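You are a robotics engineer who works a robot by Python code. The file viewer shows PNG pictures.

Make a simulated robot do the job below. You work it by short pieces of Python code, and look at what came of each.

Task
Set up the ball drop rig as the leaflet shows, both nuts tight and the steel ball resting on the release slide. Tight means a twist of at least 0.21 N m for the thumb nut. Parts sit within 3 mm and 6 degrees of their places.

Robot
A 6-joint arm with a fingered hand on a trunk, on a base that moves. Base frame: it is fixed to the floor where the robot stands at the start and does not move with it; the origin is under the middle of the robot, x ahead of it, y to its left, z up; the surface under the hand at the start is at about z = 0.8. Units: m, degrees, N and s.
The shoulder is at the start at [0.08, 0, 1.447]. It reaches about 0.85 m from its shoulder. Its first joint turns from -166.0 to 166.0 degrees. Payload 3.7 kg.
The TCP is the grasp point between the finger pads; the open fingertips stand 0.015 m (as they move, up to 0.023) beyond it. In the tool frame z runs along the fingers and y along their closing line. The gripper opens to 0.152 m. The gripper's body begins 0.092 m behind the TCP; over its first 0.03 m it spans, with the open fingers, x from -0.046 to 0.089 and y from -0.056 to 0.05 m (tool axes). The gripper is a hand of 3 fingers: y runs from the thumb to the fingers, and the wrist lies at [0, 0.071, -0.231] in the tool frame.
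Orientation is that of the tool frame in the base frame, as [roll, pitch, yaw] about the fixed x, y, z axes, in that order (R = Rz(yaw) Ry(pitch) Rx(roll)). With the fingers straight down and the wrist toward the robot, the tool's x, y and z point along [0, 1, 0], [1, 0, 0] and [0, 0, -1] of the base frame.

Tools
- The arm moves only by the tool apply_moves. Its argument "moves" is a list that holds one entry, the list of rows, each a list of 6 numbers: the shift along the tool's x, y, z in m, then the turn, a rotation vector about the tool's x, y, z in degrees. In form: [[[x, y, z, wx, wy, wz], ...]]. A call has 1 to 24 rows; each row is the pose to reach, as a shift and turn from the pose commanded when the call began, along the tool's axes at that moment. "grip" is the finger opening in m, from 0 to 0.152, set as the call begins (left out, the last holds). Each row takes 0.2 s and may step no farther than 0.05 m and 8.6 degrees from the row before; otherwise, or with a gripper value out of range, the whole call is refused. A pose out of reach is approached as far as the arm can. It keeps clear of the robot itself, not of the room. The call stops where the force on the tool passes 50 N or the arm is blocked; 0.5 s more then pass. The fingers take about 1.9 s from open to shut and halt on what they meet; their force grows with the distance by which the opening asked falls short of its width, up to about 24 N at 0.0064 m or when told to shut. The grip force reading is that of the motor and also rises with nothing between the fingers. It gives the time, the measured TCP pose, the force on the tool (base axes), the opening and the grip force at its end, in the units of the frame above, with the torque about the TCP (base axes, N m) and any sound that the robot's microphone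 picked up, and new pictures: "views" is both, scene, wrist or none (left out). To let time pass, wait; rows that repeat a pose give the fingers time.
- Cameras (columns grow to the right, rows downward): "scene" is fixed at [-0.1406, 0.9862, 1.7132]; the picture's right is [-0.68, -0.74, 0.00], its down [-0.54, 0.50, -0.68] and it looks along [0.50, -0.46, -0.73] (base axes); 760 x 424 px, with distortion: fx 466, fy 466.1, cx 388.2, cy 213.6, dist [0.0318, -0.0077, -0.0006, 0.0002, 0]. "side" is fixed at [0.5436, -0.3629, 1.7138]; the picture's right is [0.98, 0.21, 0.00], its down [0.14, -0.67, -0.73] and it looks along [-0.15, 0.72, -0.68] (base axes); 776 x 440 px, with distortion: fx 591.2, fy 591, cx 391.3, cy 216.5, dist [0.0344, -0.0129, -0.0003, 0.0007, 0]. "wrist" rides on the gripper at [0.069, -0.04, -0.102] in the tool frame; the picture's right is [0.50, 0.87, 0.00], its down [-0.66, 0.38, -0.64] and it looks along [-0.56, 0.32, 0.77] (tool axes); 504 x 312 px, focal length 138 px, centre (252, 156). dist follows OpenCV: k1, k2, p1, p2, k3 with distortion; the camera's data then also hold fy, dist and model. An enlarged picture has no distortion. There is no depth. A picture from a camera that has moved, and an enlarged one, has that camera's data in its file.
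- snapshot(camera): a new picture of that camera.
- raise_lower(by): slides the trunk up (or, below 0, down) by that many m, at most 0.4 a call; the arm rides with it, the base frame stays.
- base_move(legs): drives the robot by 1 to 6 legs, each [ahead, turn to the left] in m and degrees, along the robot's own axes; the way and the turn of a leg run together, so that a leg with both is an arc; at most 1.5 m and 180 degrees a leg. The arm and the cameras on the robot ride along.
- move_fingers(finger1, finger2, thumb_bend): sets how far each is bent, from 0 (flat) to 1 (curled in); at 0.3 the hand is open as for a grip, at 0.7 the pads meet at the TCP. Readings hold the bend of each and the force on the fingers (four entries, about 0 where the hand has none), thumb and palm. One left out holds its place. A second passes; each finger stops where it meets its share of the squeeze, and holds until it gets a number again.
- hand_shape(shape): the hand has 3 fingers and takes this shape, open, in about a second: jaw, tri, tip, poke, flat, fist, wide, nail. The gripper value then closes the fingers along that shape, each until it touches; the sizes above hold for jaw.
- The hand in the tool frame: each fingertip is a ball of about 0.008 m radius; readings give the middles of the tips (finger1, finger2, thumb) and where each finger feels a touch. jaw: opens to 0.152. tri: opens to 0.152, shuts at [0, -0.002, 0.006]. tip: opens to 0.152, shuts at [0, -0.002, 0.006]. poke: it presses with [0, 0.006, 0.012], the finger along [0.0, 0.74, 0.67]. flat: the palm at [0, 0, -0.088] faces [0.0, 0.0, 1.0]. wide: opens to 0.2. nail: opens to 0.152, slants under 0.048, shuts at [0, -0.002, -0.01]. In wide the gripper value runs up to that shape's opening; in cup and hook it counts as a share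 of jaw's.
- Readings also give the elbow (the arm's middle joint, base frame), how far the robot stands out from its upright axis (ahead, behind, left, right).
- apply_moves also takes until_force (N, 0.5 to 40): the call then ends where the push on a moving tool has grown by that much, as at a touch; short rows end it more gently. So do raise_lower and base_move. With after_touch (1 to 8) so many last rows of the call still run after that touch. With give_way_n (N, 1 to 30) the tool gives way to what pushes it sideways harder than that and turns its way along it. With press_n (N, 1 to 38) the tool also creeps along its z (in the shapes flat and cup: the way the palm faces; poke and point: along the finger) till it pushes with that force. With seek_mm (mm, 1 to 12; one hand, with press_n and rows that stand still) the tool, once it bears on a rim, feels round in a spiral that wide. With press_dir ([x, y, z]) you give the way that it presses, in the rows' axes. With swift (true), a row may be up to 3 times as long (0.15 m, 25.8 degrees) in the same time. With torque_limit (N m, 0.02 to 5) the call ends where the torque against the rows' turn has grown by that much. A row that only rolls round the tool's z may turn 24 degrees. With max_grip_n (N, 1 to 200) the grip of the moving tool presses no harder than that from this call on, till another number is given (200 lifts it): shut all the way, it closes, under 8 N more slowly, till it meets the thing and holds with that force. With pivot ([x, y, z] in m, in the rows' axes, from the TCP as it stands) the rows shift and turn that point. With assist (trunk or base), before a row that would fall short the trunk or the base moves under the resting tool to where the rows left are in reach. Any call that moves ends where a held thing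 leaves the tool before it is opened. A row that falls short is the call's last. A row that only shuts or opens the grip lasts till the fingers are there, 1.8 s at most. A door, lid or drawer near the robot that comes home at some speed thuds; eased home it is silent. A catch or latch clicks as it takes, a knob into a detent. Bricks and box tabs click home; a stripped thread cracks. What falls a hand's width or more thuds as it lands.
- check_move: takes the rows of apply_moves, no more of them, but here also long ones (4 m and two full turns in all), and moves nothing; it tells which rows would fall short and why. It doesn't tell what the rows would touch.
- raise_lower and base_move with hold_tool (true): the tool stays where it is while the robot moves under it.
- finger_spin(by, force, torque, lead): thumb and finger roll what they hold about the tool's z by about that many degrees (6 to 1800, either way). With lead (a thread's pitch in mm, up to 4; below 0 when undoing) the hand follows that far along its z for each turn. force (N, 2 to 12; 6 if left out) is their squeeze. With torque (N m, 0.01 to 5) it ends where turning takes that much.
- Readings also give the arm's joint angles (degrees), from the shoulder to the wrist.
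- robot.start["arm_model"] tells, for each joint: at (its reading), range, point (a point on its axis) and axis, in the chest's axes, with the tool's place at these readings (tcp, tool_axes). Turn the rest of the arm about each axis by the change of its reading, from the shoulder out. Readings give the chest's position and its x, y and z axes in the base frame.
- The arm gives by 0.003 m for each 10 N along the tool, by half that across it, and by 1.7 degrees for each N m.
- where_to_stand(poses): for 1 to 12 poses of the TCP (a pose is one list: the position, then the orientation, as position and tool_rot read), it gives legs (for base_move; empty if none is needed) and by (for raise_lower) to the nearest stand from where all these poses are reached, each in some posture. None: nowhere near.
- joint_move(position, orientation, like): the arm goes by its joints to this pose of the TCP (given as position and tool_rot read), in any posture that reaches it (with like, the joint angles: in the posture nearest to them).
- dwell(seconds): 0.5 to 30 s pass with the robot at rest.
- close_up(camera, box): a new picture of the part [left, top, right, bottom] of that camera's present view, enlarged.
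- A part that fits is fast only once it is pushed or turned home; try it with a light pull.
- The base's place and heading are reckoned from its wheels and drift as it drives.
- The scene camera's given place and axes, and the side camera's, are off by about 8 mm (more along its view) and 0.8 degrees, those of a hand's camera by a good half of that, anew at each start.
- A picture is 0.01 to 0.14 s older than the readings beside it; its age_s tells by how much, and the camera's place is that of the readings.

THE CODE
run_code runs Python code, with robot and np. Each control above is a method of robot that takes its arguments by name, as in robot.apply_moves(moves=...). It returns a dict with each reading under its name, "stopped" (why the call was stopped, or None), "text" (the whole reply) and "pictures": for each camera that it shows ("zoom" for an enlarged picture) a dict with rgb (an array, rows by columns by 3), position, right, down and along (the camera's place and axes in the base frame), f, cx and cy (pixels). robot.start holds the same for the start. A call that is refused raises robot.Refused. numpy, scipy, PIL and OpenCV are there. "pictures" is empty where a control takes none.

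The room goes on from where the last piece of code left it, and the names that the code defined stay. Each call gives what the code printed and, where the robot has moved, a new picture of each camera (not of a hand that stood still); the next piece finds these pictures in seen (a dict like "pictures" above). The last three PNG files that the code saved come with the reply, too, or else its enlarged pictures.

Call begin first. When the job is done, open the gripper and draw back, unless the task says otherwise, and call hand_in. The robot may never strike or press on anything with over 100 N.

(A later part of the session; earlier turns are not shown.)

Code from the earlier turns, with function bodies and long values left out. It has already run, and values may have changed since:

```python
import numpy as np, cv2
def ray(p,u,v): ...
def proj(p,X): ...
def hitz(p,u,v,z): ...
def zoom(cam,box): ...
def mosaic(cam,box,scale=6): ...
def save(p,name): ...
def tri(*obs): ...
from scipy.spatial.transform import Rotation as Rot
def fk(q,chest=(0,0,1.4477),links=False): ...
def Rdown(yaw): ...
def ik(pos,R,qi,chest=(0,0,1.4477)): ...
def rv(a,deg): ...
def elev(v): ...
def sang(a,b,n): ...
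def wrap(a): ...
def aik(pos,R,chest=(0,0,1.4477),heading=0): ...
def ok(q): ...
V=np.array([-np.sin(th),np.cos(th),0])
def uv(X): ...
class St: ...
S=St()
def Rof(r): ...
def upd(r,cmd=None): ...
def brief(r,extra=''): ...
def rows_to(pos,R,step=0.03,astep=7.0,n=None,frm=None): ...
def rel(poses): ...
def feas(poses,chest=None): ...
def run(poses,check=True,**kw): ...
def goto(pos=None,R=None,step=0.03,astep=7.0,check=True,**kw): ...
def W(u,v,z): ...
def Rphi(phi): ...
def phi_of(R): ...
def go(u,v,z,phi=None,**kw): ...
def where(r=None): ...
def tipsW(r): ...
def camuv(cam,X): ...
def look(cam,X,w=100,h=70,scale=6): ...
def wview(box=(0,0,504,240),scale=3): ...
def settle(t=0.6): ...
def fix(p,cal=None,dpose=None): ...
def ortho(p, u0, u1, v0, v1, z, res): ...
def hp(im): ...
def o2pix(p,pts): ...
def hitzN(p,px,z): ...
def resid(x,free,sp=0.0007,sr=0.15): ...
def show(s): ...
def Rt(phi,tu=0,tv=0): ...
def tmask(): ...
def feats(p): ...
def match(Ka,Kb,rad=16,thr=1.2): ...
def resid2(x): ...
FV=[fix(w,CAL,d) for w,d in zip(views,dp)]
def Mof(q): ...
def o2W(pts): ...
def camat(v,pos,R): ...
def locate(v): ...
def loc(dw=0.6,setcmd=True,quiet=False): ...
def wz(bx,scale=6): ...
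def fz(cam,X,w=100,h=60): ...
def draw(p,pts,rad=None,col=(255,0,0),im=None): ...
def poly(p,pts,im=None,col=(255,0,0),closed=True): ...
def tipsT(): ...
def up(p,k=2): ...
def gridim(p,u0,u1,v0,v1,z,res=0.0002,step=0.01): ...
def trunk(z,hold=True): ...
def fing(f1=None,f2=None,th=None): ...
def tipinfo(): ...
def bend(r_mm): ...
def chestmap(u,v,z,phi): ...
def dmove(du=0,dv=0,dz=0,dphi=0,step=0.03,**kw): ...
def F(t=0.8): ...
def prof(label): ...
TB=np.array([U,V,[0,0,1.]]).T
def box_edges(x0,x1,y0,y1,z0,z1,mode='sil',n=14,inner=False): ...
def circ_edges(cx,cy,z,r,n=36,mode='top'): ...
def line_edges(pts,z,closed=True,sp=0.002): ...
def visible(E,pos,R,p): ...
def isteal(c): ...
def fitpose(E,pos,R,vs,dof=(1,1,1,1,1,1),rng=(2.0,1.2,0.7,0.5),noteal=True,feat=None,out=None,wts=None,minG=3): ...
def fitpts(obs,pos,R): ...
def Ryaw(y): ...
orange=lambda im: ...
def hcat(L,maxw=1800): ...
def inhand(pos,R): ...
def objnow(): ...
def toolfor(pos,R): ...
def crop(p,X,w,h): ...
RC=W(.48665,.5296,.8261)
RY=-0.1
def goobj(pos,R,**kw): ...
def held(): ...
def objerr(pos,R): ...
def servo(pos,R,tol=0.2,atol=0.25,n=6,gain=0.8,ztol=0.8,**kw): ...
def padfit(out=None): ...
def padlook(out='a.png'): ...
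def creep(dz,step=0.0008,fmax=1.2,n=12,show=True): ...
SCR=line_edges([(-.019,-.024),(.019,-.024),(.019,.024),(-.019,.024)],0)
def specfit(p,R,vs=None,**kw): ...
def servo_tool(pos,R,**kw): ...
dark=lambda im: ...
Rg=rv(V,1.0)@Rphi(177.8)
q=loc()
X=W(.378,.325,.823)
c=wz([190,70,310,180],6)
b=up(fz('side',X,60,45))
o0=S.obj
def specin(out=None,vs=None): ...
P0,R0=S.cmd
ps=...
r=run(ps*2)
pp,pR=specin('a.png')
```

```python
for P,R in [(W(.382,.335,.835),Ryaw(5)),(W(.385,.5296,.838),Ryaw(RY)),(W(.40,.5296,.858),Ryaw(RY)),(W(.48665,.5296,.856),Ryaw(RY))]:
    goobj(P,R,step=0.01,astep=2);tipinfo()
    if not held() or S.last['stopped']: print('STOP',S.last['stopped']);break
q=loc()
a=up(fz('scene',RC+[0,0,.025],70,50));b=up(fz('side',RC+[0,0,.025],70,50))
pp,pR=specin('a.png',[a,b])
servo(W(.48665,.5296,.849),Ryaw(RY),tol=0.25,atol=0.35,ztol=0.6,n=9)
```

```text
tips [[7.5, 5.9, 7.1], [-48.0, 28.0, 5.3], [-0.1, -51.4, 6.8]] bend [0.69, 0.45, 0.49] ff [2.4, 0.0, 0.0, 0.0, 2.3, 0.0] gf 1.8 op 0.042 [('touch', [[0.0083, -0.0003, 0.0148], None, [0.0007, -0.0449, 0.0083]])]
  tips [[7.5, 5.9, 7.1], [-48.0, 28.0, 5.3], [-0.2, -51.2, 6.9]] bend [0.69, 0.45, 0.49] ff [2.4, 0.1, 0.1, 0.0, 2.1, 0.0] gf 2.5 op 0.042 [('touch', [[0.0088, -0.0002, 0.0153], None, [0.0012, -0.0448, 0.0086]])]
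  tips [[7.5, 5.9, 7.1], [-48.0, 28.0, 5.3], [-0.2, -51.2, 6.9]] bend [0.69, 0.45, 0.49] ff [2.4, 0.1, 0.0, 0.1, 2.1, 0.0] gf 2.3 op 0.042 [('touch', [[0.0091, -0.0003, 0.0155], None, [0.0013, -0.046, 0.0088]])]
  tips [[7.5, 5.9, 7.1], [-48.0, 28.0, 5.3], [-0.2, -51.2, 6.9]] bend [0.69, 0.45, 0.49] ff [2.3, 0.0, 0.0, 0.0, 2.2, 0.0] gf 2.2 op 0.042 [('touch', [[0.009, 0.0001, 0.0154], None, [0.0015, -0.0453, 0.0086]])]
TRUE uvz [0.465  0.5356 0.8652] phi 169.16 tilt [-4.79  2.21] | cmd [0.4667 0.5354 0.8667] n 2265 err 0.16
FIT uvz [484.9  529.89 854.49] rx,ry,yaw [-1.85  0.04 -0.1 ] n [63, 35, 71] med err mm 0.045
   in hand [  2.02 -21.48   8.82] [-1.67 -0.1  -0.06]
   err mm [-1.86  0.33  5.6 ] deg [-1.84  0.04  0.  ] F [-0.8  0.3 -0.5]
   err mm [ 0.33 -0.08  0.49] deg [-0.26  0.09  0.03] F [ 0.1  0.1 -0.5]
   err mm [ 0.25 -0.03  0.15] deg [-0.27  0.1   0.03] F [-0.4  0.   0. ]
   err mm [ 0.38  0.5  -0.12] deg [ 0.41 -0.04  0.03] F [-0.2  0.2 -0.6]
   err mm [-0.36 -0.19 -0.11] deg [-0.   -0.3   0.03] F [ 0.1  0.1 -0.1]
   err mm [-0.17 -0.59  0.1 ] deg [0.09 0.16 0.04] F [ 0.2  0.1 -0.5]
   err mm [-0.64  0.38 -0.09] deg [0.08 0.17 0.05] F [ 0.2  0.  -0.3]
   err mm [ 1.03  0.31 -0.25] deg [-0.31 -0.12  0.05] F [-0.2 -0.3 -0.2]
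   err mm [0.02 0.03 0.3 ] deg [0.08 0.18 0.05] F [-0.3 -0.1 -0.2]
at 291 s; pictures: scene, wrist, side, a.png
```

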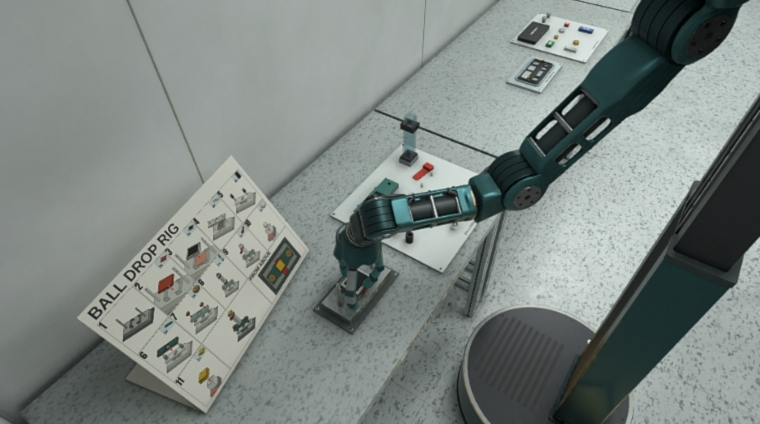

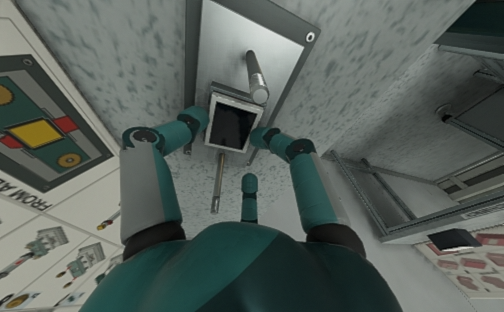

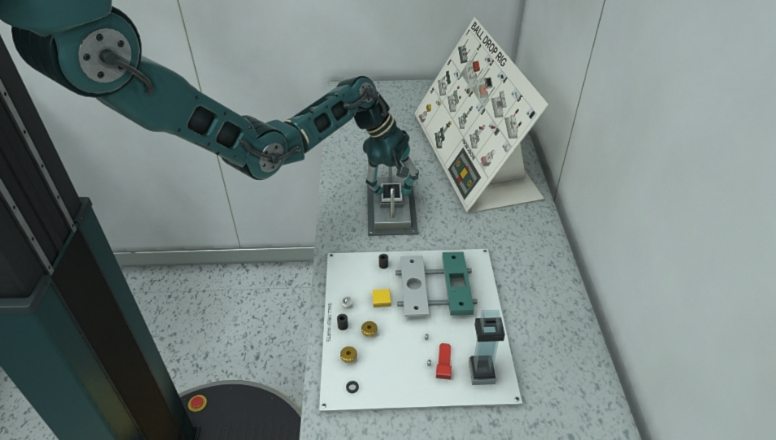

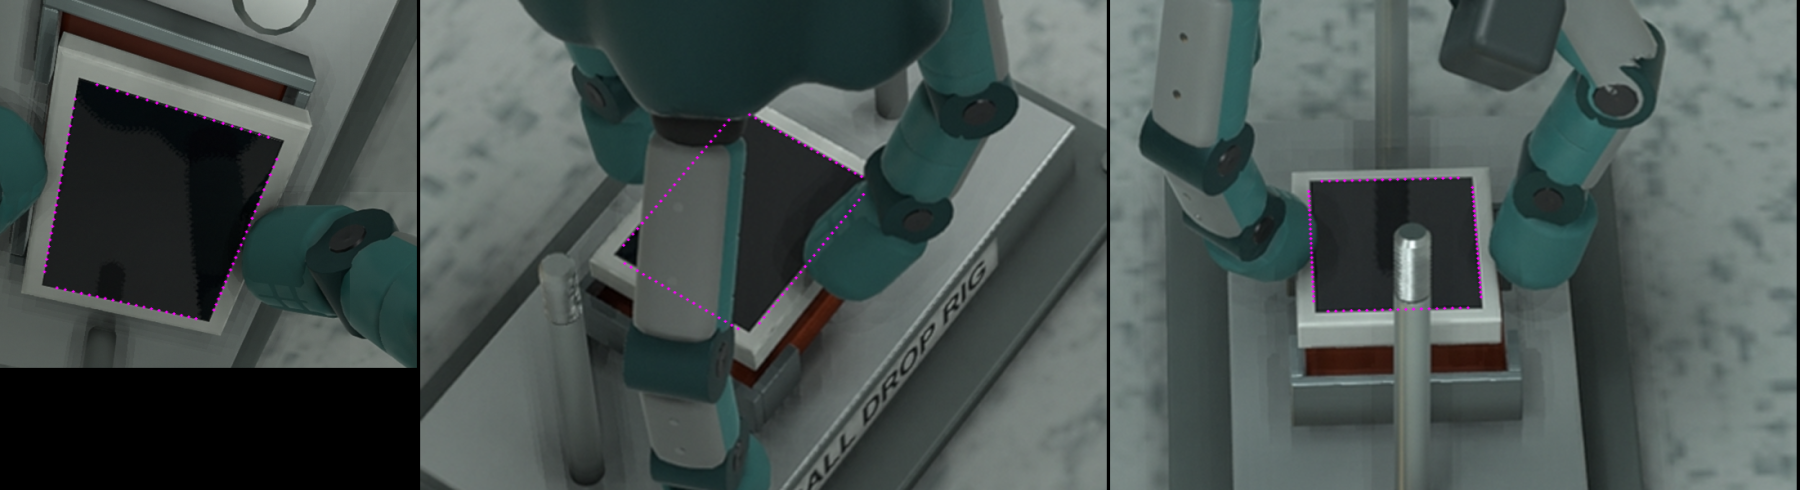

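```python
pp,pR=specin()
for k in range(7):
    r=dmove(dz=-0.0013,step=0.0007);loc(0.4,quiet=True,setcmd=False);f=uv(np.array(S.last['wrist_force']));print(r['stopped'],f.round(1),S.last['finger forces'])
    pp,pR=specin()
    if r['stopped'] or pp[2]<0.8422 or abs(Rot.from_matrix(TB.T@pR).as_euler('xyz',degrees=True)[:2]).max()>5: break
a=up(fz('scene',RC+[0,0,.025],70,50));b=up(fz('side',RC+[0,0,.025],70,50))
pp,pR=specin('a.png',[a,b])
```

```text
FIT uvz [486.67 529.57 849.21] rx,ry,yaw [ 0.56  0.14 -0.07] n [66] med err mm 0.008
   in hand [  2.09 -21.5    8.9 ] [-1.19 -0.14 -0.08]
Traceback (most recent call last):
  File "code55", line 4, in <module>
    r=dmove(dz=-0.0013,step=0.0007);loc(0.4,quiet=True,setcmd=False);f=uv(np.array(S.last['wrist_force']));print(r['stopped'],f.round(1),S.last['finger forces'])
                                    ~~~^^^^^^^^^^^^^^^^^^^^^^^^^^^^^
  File "code21", line 21, in loc
    if dw: settle(dw)
           ~~~~~~^^^^
  File "code13", line 6, in settle
    c=S.cmd;r=robot.dwell(seconds=t);S.last=r;S.cmd=c;return r
              ~~~~~~~~~~~^^^^^^^^^^^
Refused: 0.4 is not a number from 0.5 to 30
at 292 s; pictures: scene, wrist, side, 1584_zoom.png, 1585_zoom.png, 1586_zoom.png
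```

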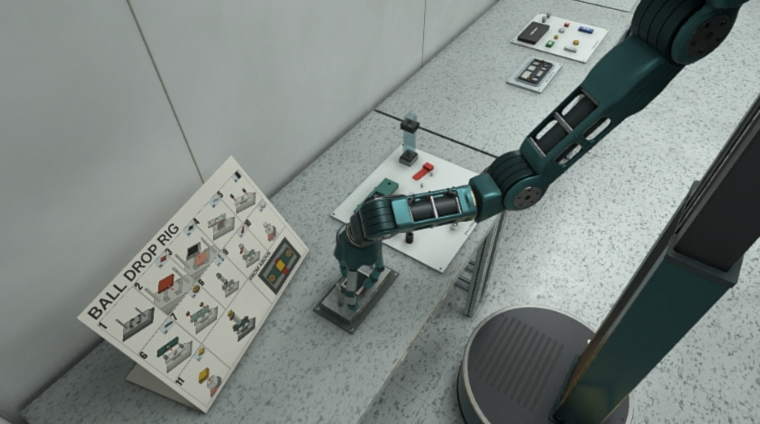

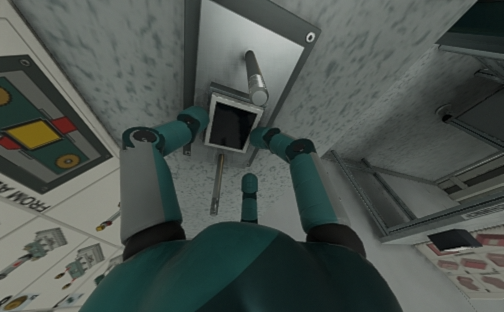

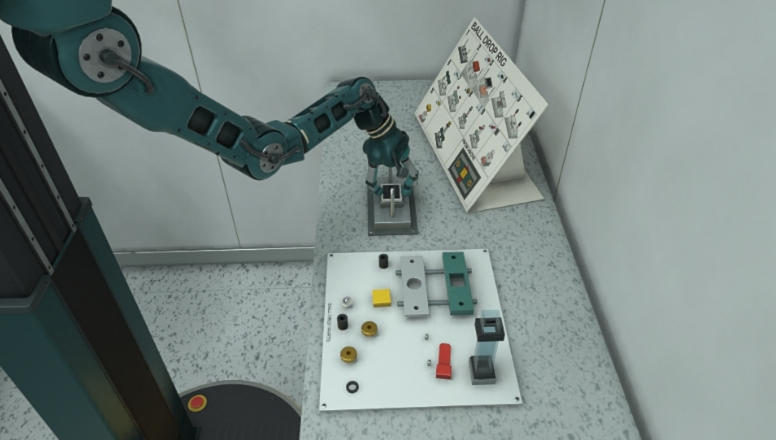

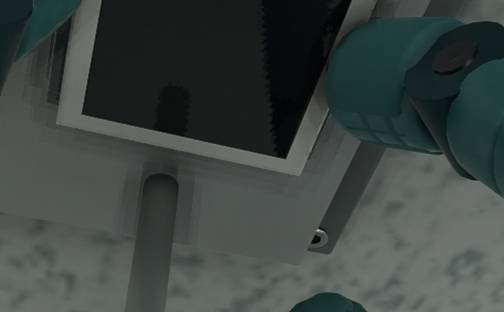

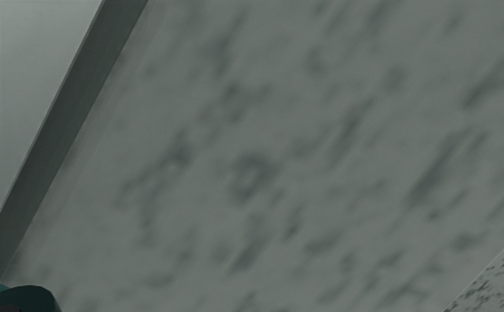

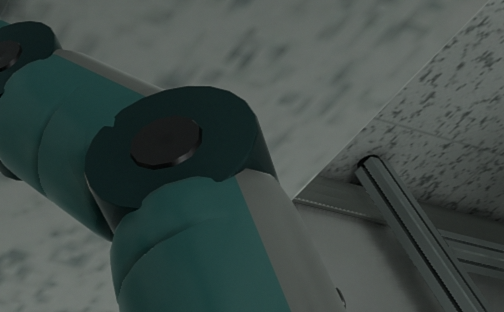

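```python
for k in range(7):
    loc(0.5,quiet=True,setcmd=False);f=uv(np.array(S.last['mean force']));print(f.round(1),S.last['finger forces'])
    pp,pR=specin()
    if r['stopped'] or pp[2]<0.8422 or f[2]>0.8 or abs(Rot.from_matrix(TB.T@pR).as_euler('xyz',degrees=True)[:2]).max()>5: break
    r=dmove(dz=-0.0013,step=0.0007)
loc(0.5,setcmd=False)
a=up(fz('scene',RC+[0,0,.025],70,50));b=up(fz('side',RC+[0,0,.025],70,50))
pp,pR=specin('a.png',[a,b])
```

```text
[-0.2 -0.3 -0.3] [2.4, 0.1, 0.0, 0.0, 2.2, 0.0]
FIT uvz [485.88 529.3  847.36] rx,ry,yaw [ 0.51  0.1  -0.05] n [70] med err mm 0.001
   in hand [  2.1  -21.51   8.93] [-1.26 -0.18 -0.06]
[ 0.5 -0.   0.3] [2.5, 0.0, 0.0, 0.0, 2.6, 0.0]
FIT uvz [485.79 530.44 846.86] rx,ry,yaw [-0.01  0.03 -0.22] n [70] med err mm 0.003
   in hand [  2.07 -21.58   8.84] [-1.78 -0.22 -0.21]
[ 1.1 -0.  -0. ] [1.5, 0.1, 0.0, 0.0, 2.9, 0.0]
FIT uvz [486.03 529.78 845.11] rx,ry,yaw [-0.66  0.08 -0.12] n [73] med err mm 0.002
   in hand [  1.94 -21.73   8.91] [-2.42 -0.15 -0.16]
[ 0.4  0.1 -0.2] [2.4, 0.1, 0.0, 0.0, 2.5, 0.1]
FIT uvz [486.06 529.99 844.1 ] rx,ry,yaw [-2.42  0.26 -0.17] n [80] med err mm 0.002
   in hand [  1.99 -21.63   9.04] [-4.18 -0.01 -0.2 ]
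[-0.3 -0.1  0.1] [2.6, 0.0, 0.1, 0.0, 2.5, 0.1]
FIT uvz [486.1  530.08 842.95] rx,ry,yaw [-0.21  0.12 -0.13] n [71] med err mm 0.004
   in hand [  2.06 -21.62   9.02] [-1.98 -0.17 -0.15]
[0.3 0.1 1.2] [2.7, 0.0, 0.1, 0.0, 2.6, 0.0]
FIT uvz [486.05 530.12 842.71] rx,ry,yaw [ 0.09 -0.13 -0.17] n [69] med err mm 0.003
   in hand [  2.07 -21.52   8.78] [-1.67 -0.36 -0.18]
TRUE uvz [0.4661 0.5354 0.8536] phi 169.39 tilt [-4.87  4.13] | cmd [0.4668 0.5349 0.8525] n 1860 err 0.16
FIT uvz [486.06 530.13 842.8 ] rx,ry,yaw [-0.39 -0.02 -0.18] n [68, 36, 71] med err mm 0.055
   in hand [  2.02 -21.54   8.65] [-2.14 -0.24 -0.19]
at 299 s; pictures: scene, wrist, side, a.png
```

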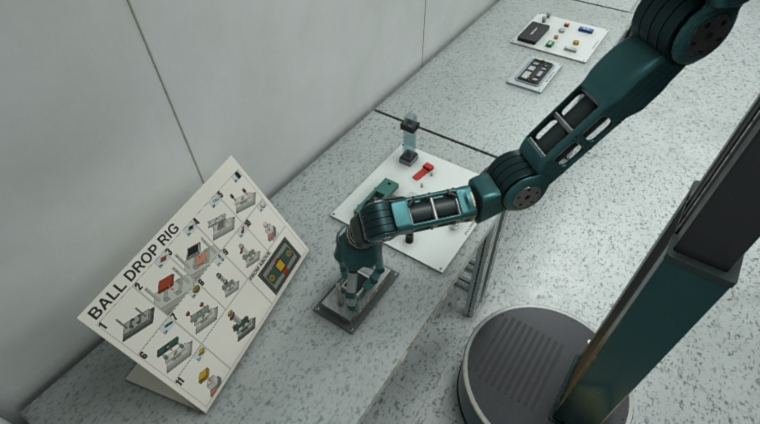

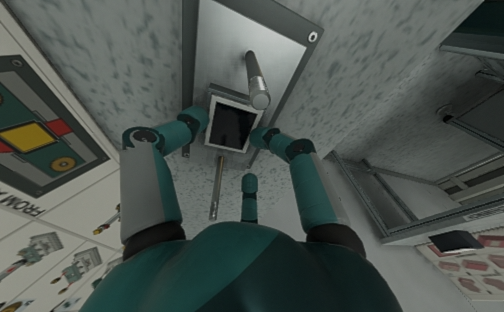

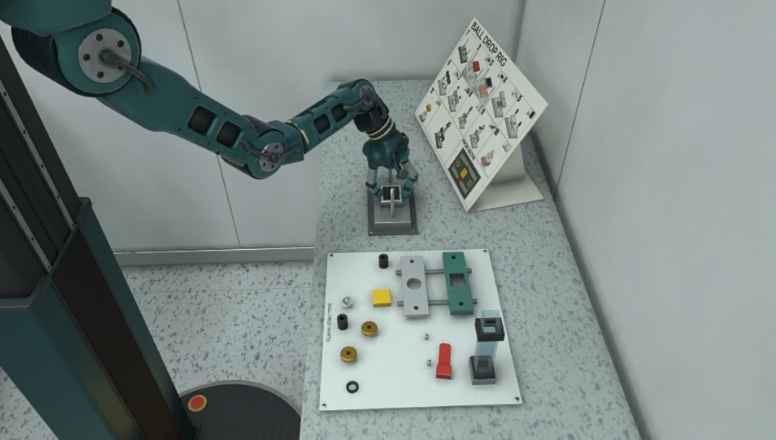

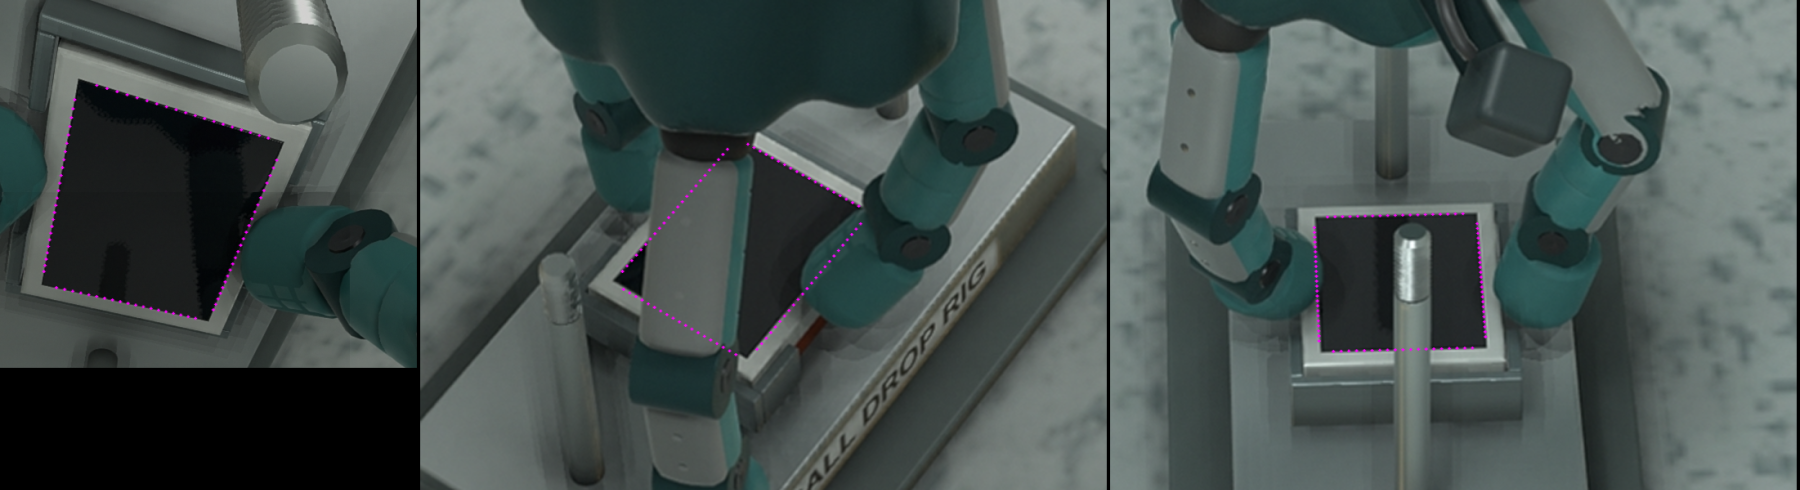

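```python
fing(bend(15),None,bend(57));settle(0.5);tipinfo()
dmove(dz=0.025,step=0.005);q=loc()
c=wz([190,70,310,180],6);b=up(fz('side',RC+[0,0,.025],70,50))
pp,pR=fitpose(SCR,pp,pR,[c,b],rng=(1.5,1,.7,.5,.4),feat=dark,out='a.png')
go(0.48,0.535,0.94,172,step=0.015);go(0.50,0.40,0.94,175,grip=0.1,max_grip_n=200);go(0.51,0.30,0.89,176)
q=loc();vP=wview((100,0,400,220),4);vP=camat(vP,q['tcp'],q['R']);save(vP,'b.png')
```

```text
tips [[13.4, 7.7, 6.3], [-48.0, 28.0, 5.3], [0.3, -57.6, 5.9]] bend [0.66, 0.45, 0.44] ff [0.1, 0.0, 0.1, 0.0, 0.1, 0.0] gf 0.0 op 0.053 []
  tips [[13.4, 7.7, 6.3], [-48.0, 28.0, 5.3], [0.3, -57.6, 5.9]] bend [0.66, 0.45, 0.44] ff [0.1, 0.1, 0.0, 0.0, 0.1, 0.0] gf 0.1 op 0.052 []
TRUE uvz [0.4654 0.5353 0.8773] phi 169.40 tilt [-4.93  4.12] | cmd [0.4668 0.5349 0.8775] n 2287 err 0.15
FIT uvz [486.1  530.42 842.43] rx,ry,yaw [-0.75 -0.13 -0.18] n [68, 82] med err mm 0.049
TRUE uvz [0.5093 0.3006 0.8921] phi 175.75 tilt [ 0.16 -0.08] | cmd [0.51 0.3  0.89] n 2743 err 0.13
at 307 s; pictures: scene, wrist, side, a.png, b.png
```

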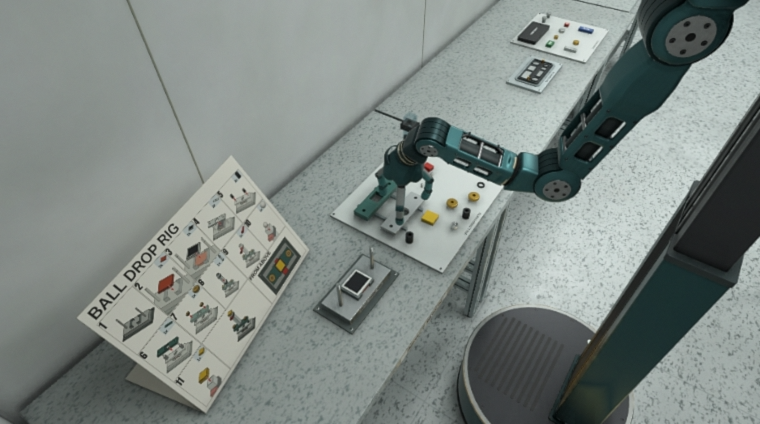

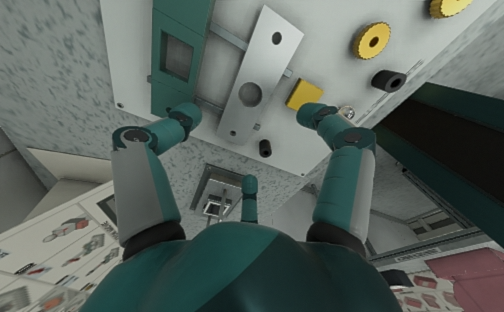

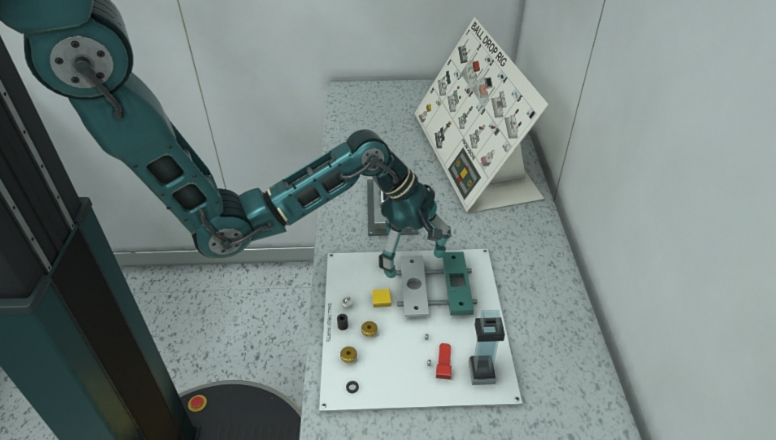

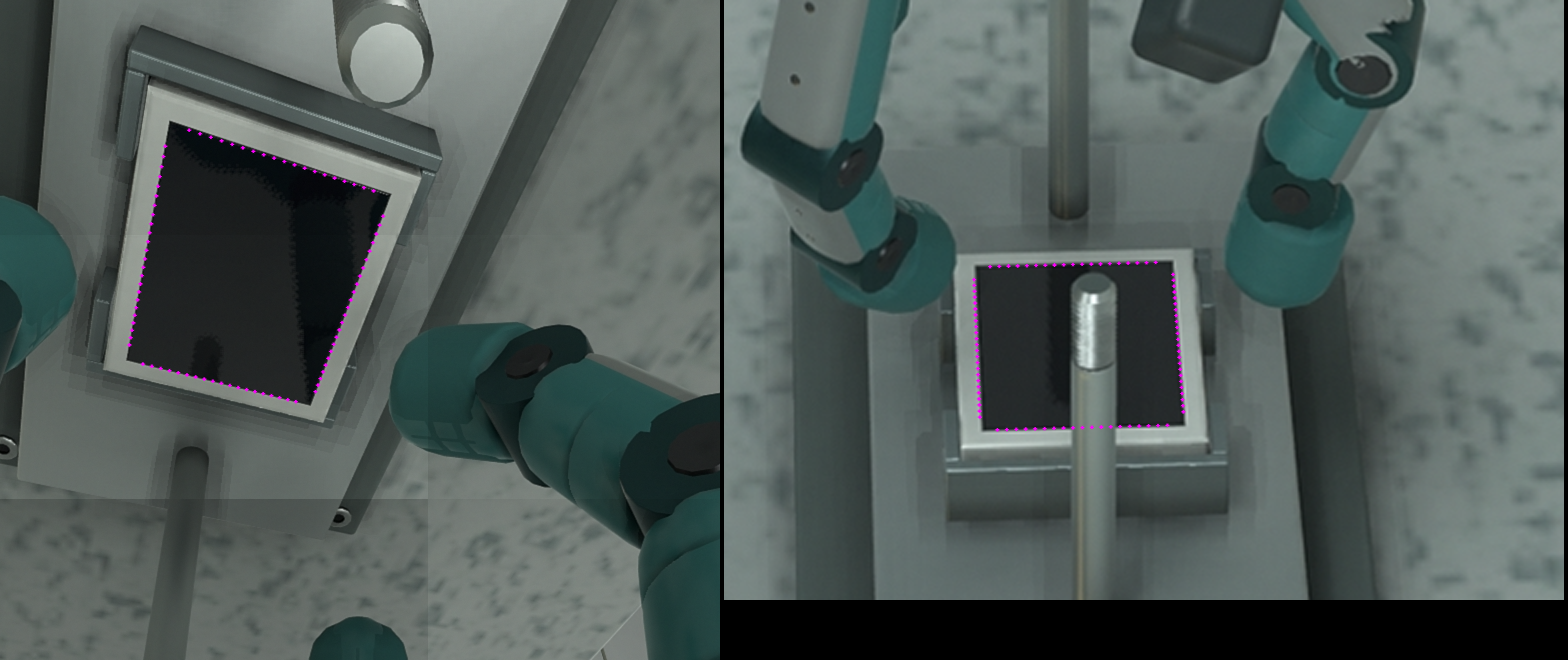

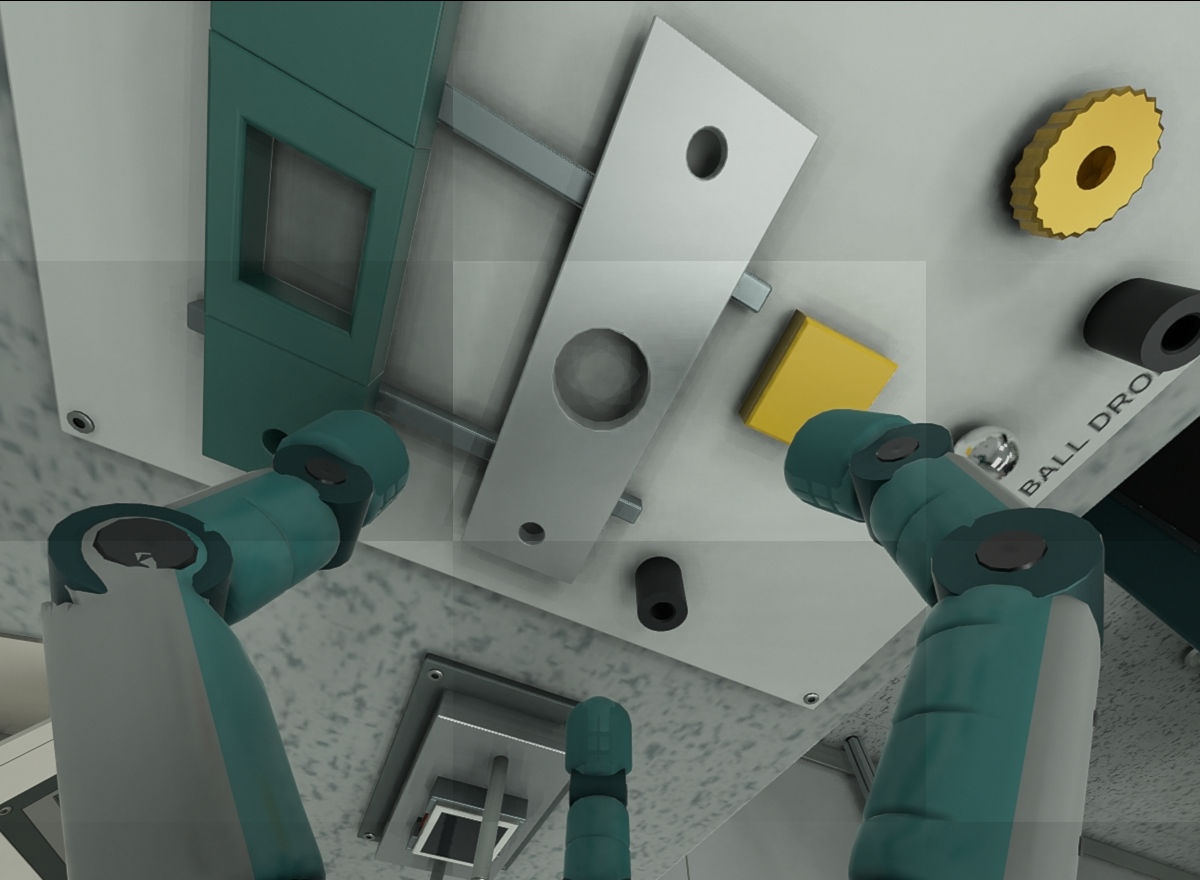

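```python
save(gridim(vP,0.44,0.64,0.185,0.365,0.826,0.00018),'a.png')
save(hcat([gridim(FV[8],0.475,0.499,0.458,0.482,0.9075,0.00005,0.005),gridim(FV[6],0.475,0.499,0.458,0.482,0.9075,0.00005,0.005),gridim(FV[7],0.475,0.499,0.578,0.602,0.9075,0.00005,0.005)]),'b.png')
```

```text
at 307 s; pictures: a.png, b.png
```

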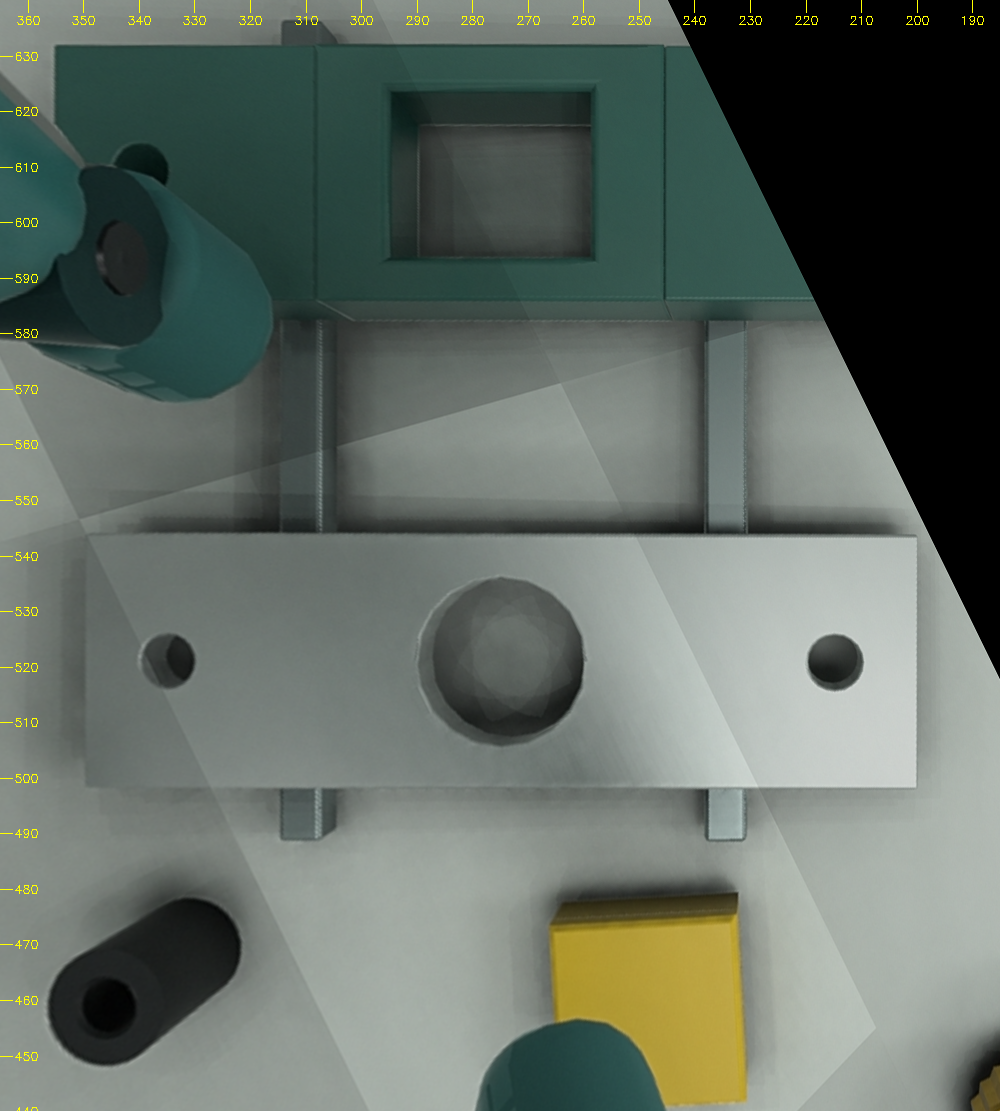

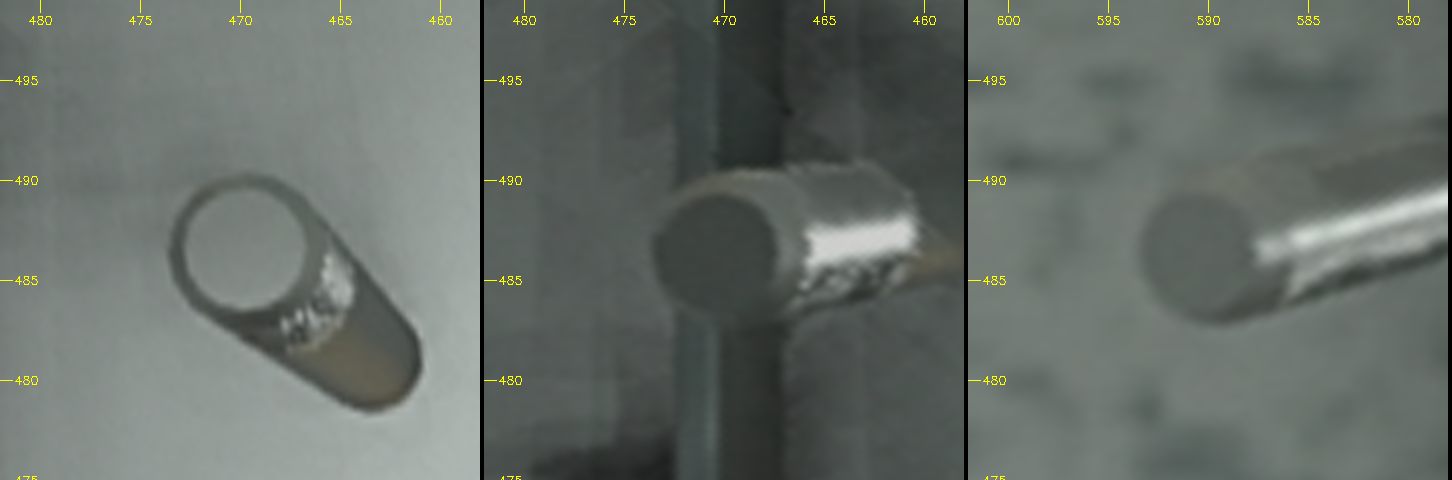

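```python
go(0.5209,0.2748,0.86,180);fing(bend(62),bend(62),bend(36));q=loc();tipinfo()
go(0.5209,0.2748,0.838,180);q=loc()
servo_tool(W(0.5209,0.2748,0.8265),Rphi(180),tol=0.6,atol=0.5,ztol=0.7,n=4);tipinfo()
c=wz([150,30,360,210],4);b=fz('side',W(.52,.275,.83),110,90);save(hcat([draw(c,tipsT(),0.008),b]),'a.png')
```

```text
tips [[54.1, 31.1, 7.4], [-55.2, 31.0, 6.0], [-0.2, -37.8, 6.2]] bend [0.41, 0.41, 0.55] ff [0.0, 0.1, 0.0, 0.0, 0.0, 0.1] gf 0.0 op 0.0725 []
TRUE uvz [0.5224 0.2745 0.8587] phi 180.00 tilt [ 0.05 -0.17] | cmd [0.5209 0.2748 0.86  ] n 1711 err 0.15
  tips [[54.1, 31.1, 7.4], [-55.2, 31.0, 6.0], [-0.2, -37.8, 6.2]] bend [0.41, 0.41, 0.55] ff [0.0, 0.1, 0.0, 0.0, 0.0, 0.0] gf 0.0 op 0.0725 []
TRUE uvz [0.5198 0.2746 0.8371] phi 180.01 tilt [-0.24  0.24] | cmd [0.5209 0.2748 0.838 ] n 1155 err 0.14
   err mm [-1.21 -0.27 10.57] deg [0.25 0.24 0.  ] F [-0.3 -0.  -0.3]
   err mm [1.4  0.26 0.98] deg [ 0.07 -0.43  0.01] F [ 0.1 -0.1 -0.1]
   err mm [-0.06  0.54 -0.19] deg [-0.2  -0.01  0.01] F [0.1 0.  0.1]
  tips [[54.9, 32.1, 6.6], [-55.0, 32.0, 6.0], [-0.2, -37.8, 6.2]] bend [0.41, 0.41, 0.55] ff [0.1, 0.0, 0.1, 0.1, 0.0, 0.1] gf 0.1 op 0.0726 []
at 314 s; pictures: scene, wrist, side, a.png
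```

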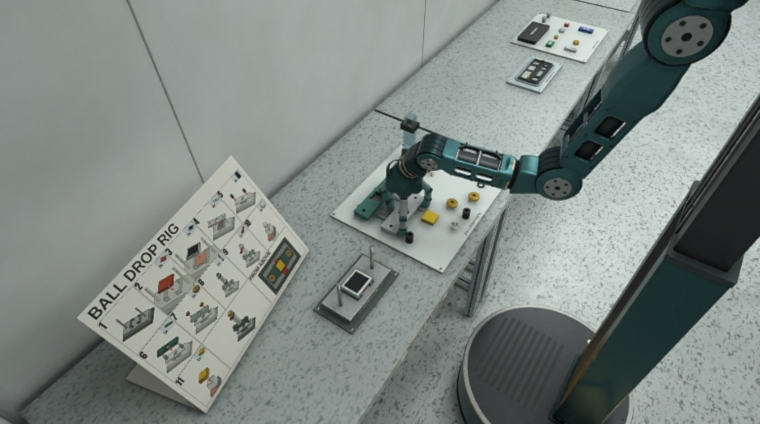

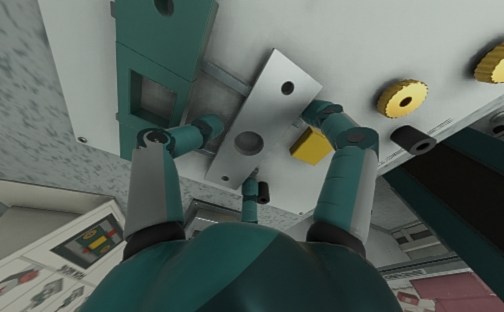

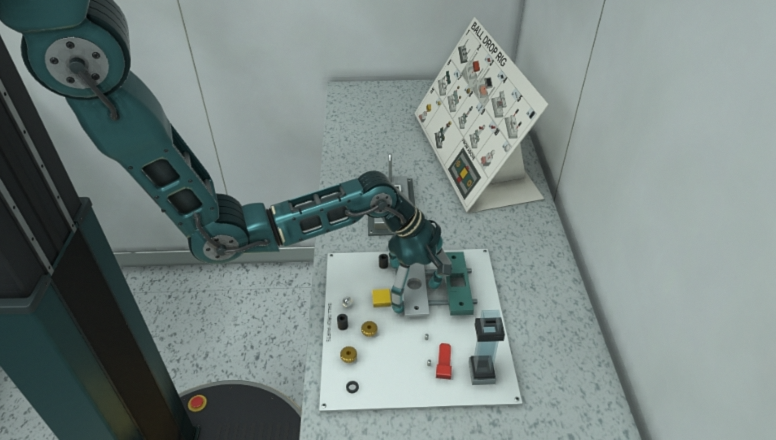

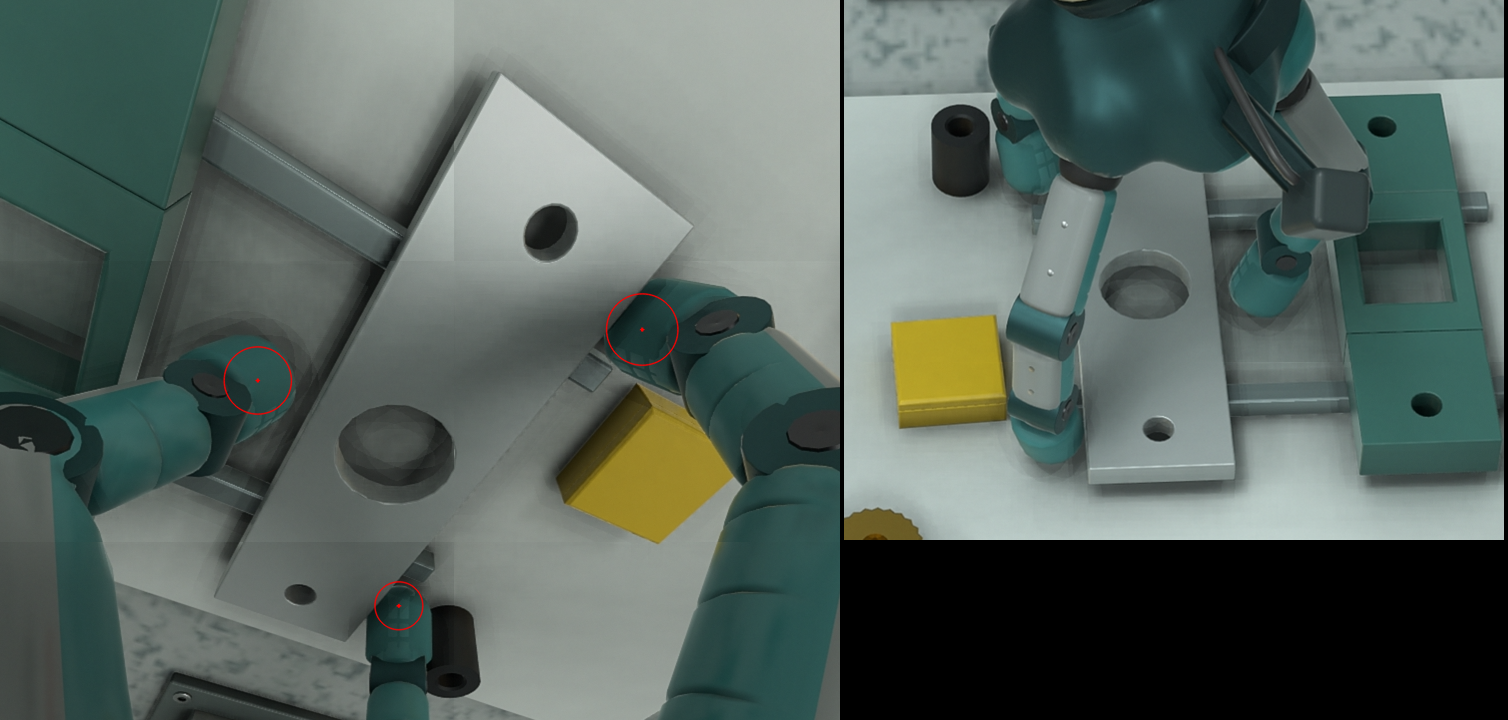

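```python
fing(bend(56),bend(56),bend(29));settle(0.6);tipinfo()
fing(None,None,bend(24));settle(0.8);tipinfo();print(F())
r=dmove(dz=0.008,step=0.002);print(r['stopped']);settle(1);tipinfo();q=loc();where()
def plate_model(w,t,center):
    E=[line_edges([(-w/2,-.075),(w/2,-.075),(w/2,.075),(-w/2,.075)],0,sp=0.004),circ_edges(0,.06,0,.005,24),circ_edges(0,-.06,0,.005,24),center]
    return np.vstack(E)
PLATE=plate_model(.045,.008,circ_edges(0,0,0,.015,36))
X=W(.5205,.2748,.834)
c=wz([190,30,340,200],5);a=up(fz('scene',X,95,95),1.5);b=up(fz('side',X,60,90),1.5)
pp,pR=fitpose(PLATE,X,Ryaw(0),[c,a,b],rng=(3,2,1.5,1,.7,.5,.4),out='a.png')
```

```text
tips [[48.9, 27.6, 4.8], [-49.6, 27.8, 5.5], [0.3, -29.8, 5.7]] bend [0.45, 0.45, 0.58] ff [6.2, 5.6, 0.1, 0.1, 8.1, 0.0] gf 9.8 op 0.0608 [('touch', [[0.0478, 0.0241, 0.0073], [-0.0473, 0.0243, 0.0068], [-0.0004, -0.024, 0.0059]])]
  tips [[47.6, 28.8, 4.6], [-48.1, 28.6, 6.2], [0.3, -29.8, 5.7]] bend [0.45, 0.45, 0.58] ff [6.5, 5.7, 0.0, 0.0, 8.3, 0.0] gf 10.5 op 0.0607 [('touch', [[0.0466, 0.0243, 0.0072], [-0.0467, 0.0233, 0.0069], [-0.0003, -0.0239, 0.0055]])]
  tips [[50.0, 29.4, 6.6], [-50.7, 28.6, 6.3], [-0.1, -28.4, 7.4]] bend [0.44, 0.44, 0.62] ff [9.4, 8.8, 0.0, 0.0, 17.8, 0.0] gf 18.3 op 0.061 [('touch', [[0.0506, 0.0242, 0.0066], [-0.051, 0.0224, 0.0067], [0.0004, -0.0232, 0.0073]])]
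  tips [[50.0, 29.4, 6.6], [-50.7, 28.6, 6.3], [-0.1, -28.4, 7.4]] bend [0.44, 0.44, 0.62] ff [9.5, 8.8, 0.0, 0.0, 18.0, 0.0] gf 18.3 op 0.061 [('touch', [[0.0496, 0.0251, 0.0069], [-0.0504, 0.0229, 0.0072], [0.0001, -0.0232, 0.0083]])]
[ 1.2162 -0.8157  2.51  ]
None
  tips [[50.0, 29.4, 6.6], [-50.7, 28.6, 6.3], [-0.1, -28.4, 7.4]] bend [0.44, 0.44, 0.62] ff [8.6, 8.7, 0.0, 0.0, 17.3, 0.1] gf 17.1 op 0.061 [('touch', [[0.0509, 0.023, 0.0071], [-0.0501, 0.0234, 0.0077], [0.0001, -0.0231, 0.0081]])]
TRUE uvz [0.5206 0.275  0.8338] phi 180.01 tilt [ 0.  -0.2] | cmd [0.5208 0.2753 0.8343] n 1151 err 0.13
t 320.8 uvz [0.5203 0.2754 0.8337] phi 180.00 tilt [ 0.  -0.1] F [ 0.4  0.  -1.3] T [-0.04, 0.01, 0.04] op 0.061 gf 17.6 stop None
FIT uvz [519.9  274.57 832.43] rx,ry,yaw [ 0.25  0.1  -0.11] n [159, 115, 102] med err mm 0.167
at 321 s; pictures: scene, wrist, side, a.png
```

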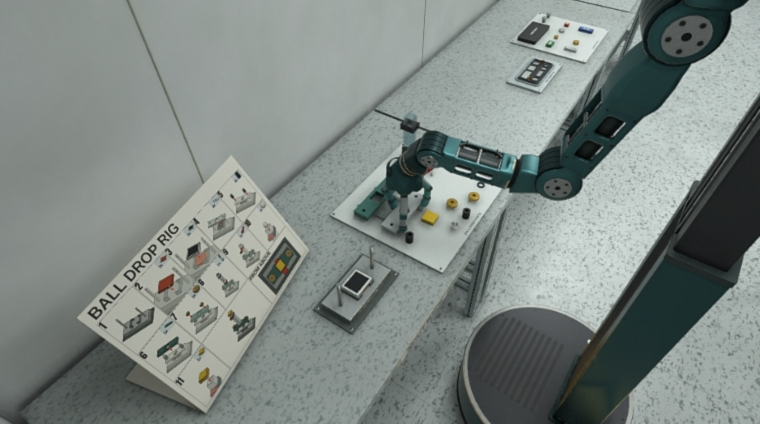

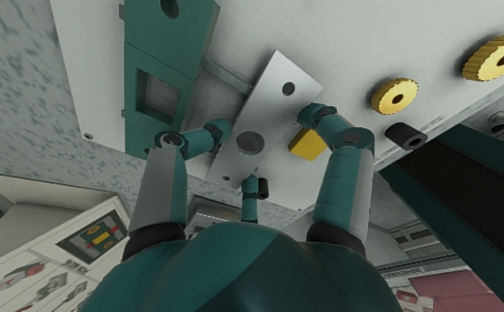

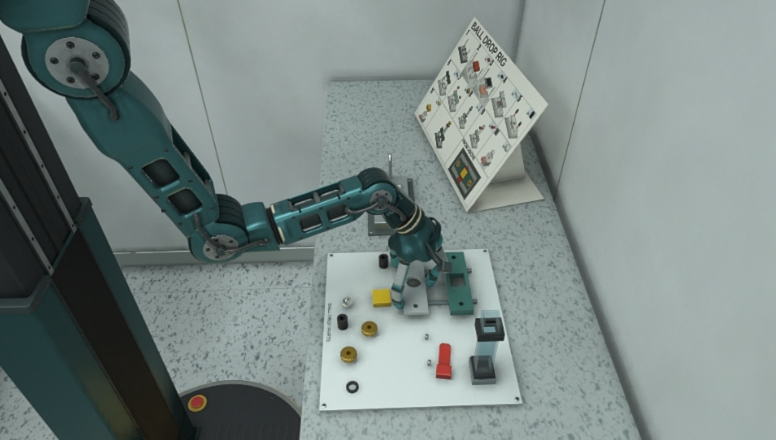

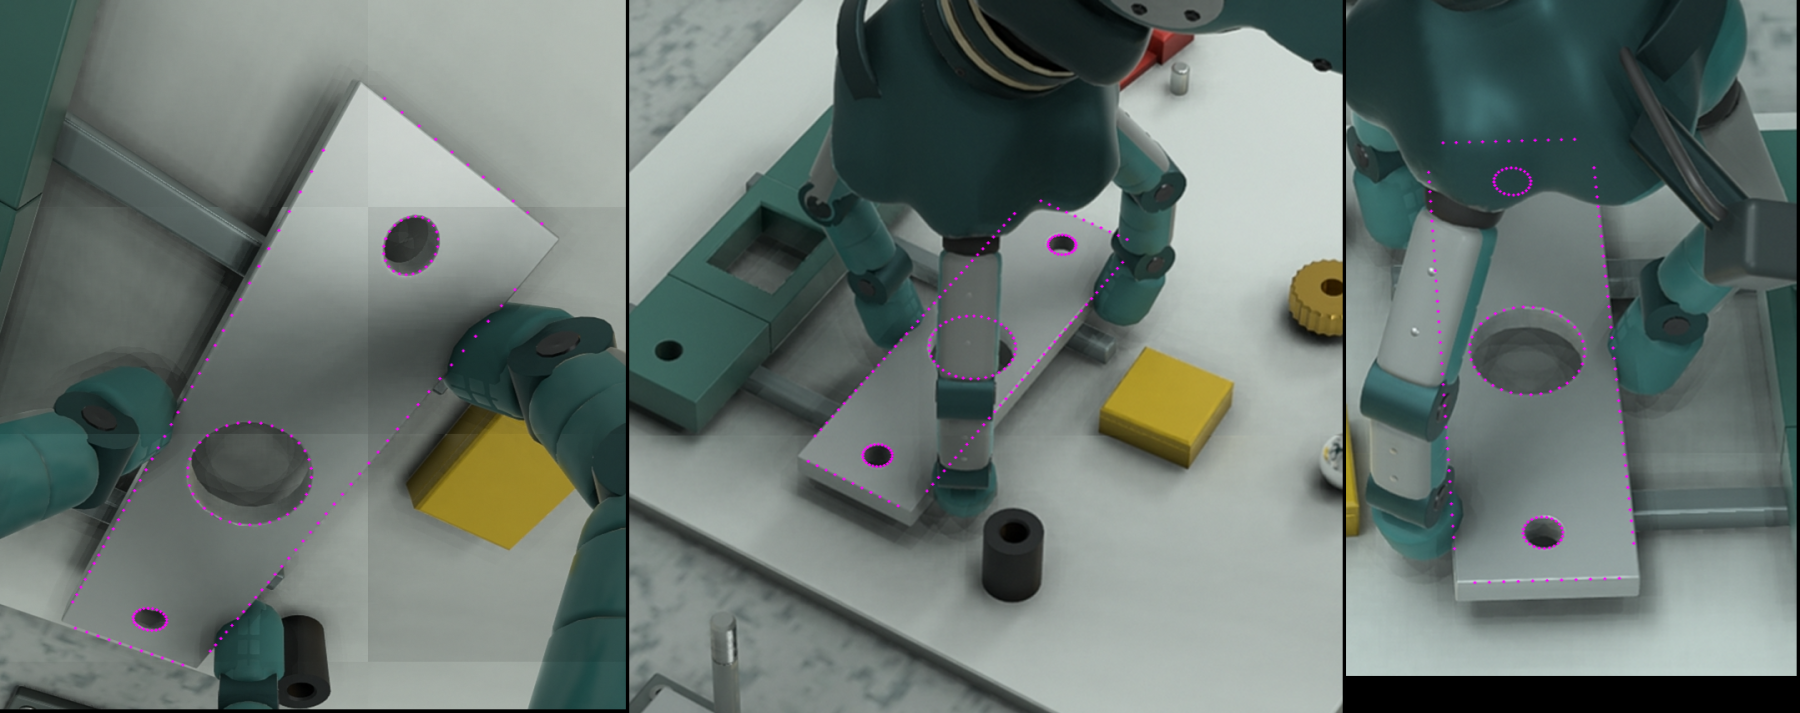

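```python
inhand(pp,pR)
SC=np.array([.48665,.5298])
goobj(W(.52,.275,.94),Ryaw(0),step=0.015);goobj(W(*SC,.94),Ryaw(RY),step=0.02);tipinfo();q=loc()
X=objnow()[0];c=wz([190,30,340,200],5);a=up(fz('scene',X,95,95),1.5);b=up(fz('side',X,60,90),1.5)
pp,pR=fitpose(PLATE,*objnow(),[c,a,b],rng=(1.5,1,.7,.5,.4));inhand(pp,pR)
servo(W(*SC,.919),Ryaw(RY),tol=0.4,atol=0.3,ztol=1,n=6)
X=objnow()[0];c=wz([190,30,340,200],5);a=up(fz('scene',X,95,95),1.5);b=up(fz('side',X,60,90),1.5)
pp,pR=fitpose(PLATE,*objnow(),[c,a,b],rng=(1.5,1,.7,.5,.4),out='a.png')
```

```text
tips [[50.0, 29.4, 6.6], [-50.7, 28.6, 6.3], [-0.1, -28.4, 7.4]] bend [0.44, 0.44, 0.62] ff [8.4, 8.5, 0.1, 0.1, 17.0, 0.0] gf 16.5 op 0.0605 [('touch', [[0.0498, 0.0228, 0.0067], [-0.0499, 0.0232, 0.0076], [0.0003, -0.0233, 0.0076]])]
TRUE uvz [0.4873 0.5292 0.9426] phi 180.02 tilt [ 0.01 -0.19] | cmd [0.4873 0.5302 0.9413] n 1974 err 0.14
FIT uvz [486.82 528.74 941.12] rx,ry,yaw [-0.07 -0.27 -0.18] n [158, 121, 145] med err mm 0.206
   err mm [ 0.24 -1.08 22.27] deg [-0.06 -0.28 -0.08] F [-0.2  0.1 -1.1]
   err mm [ 0.03  0.26 -0.57] deg [-0.07 -0.26 -0.08] F [ 0.1 -0.2 -1.7]
FIT uvz [486.68 529.95 918.39] rx,ry,yaw [ 0.03  0.08 -0.27] n [140, 113, 136] med err mm 0.187
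at 329 s; pictures: scene, wrist, side, a.png
```

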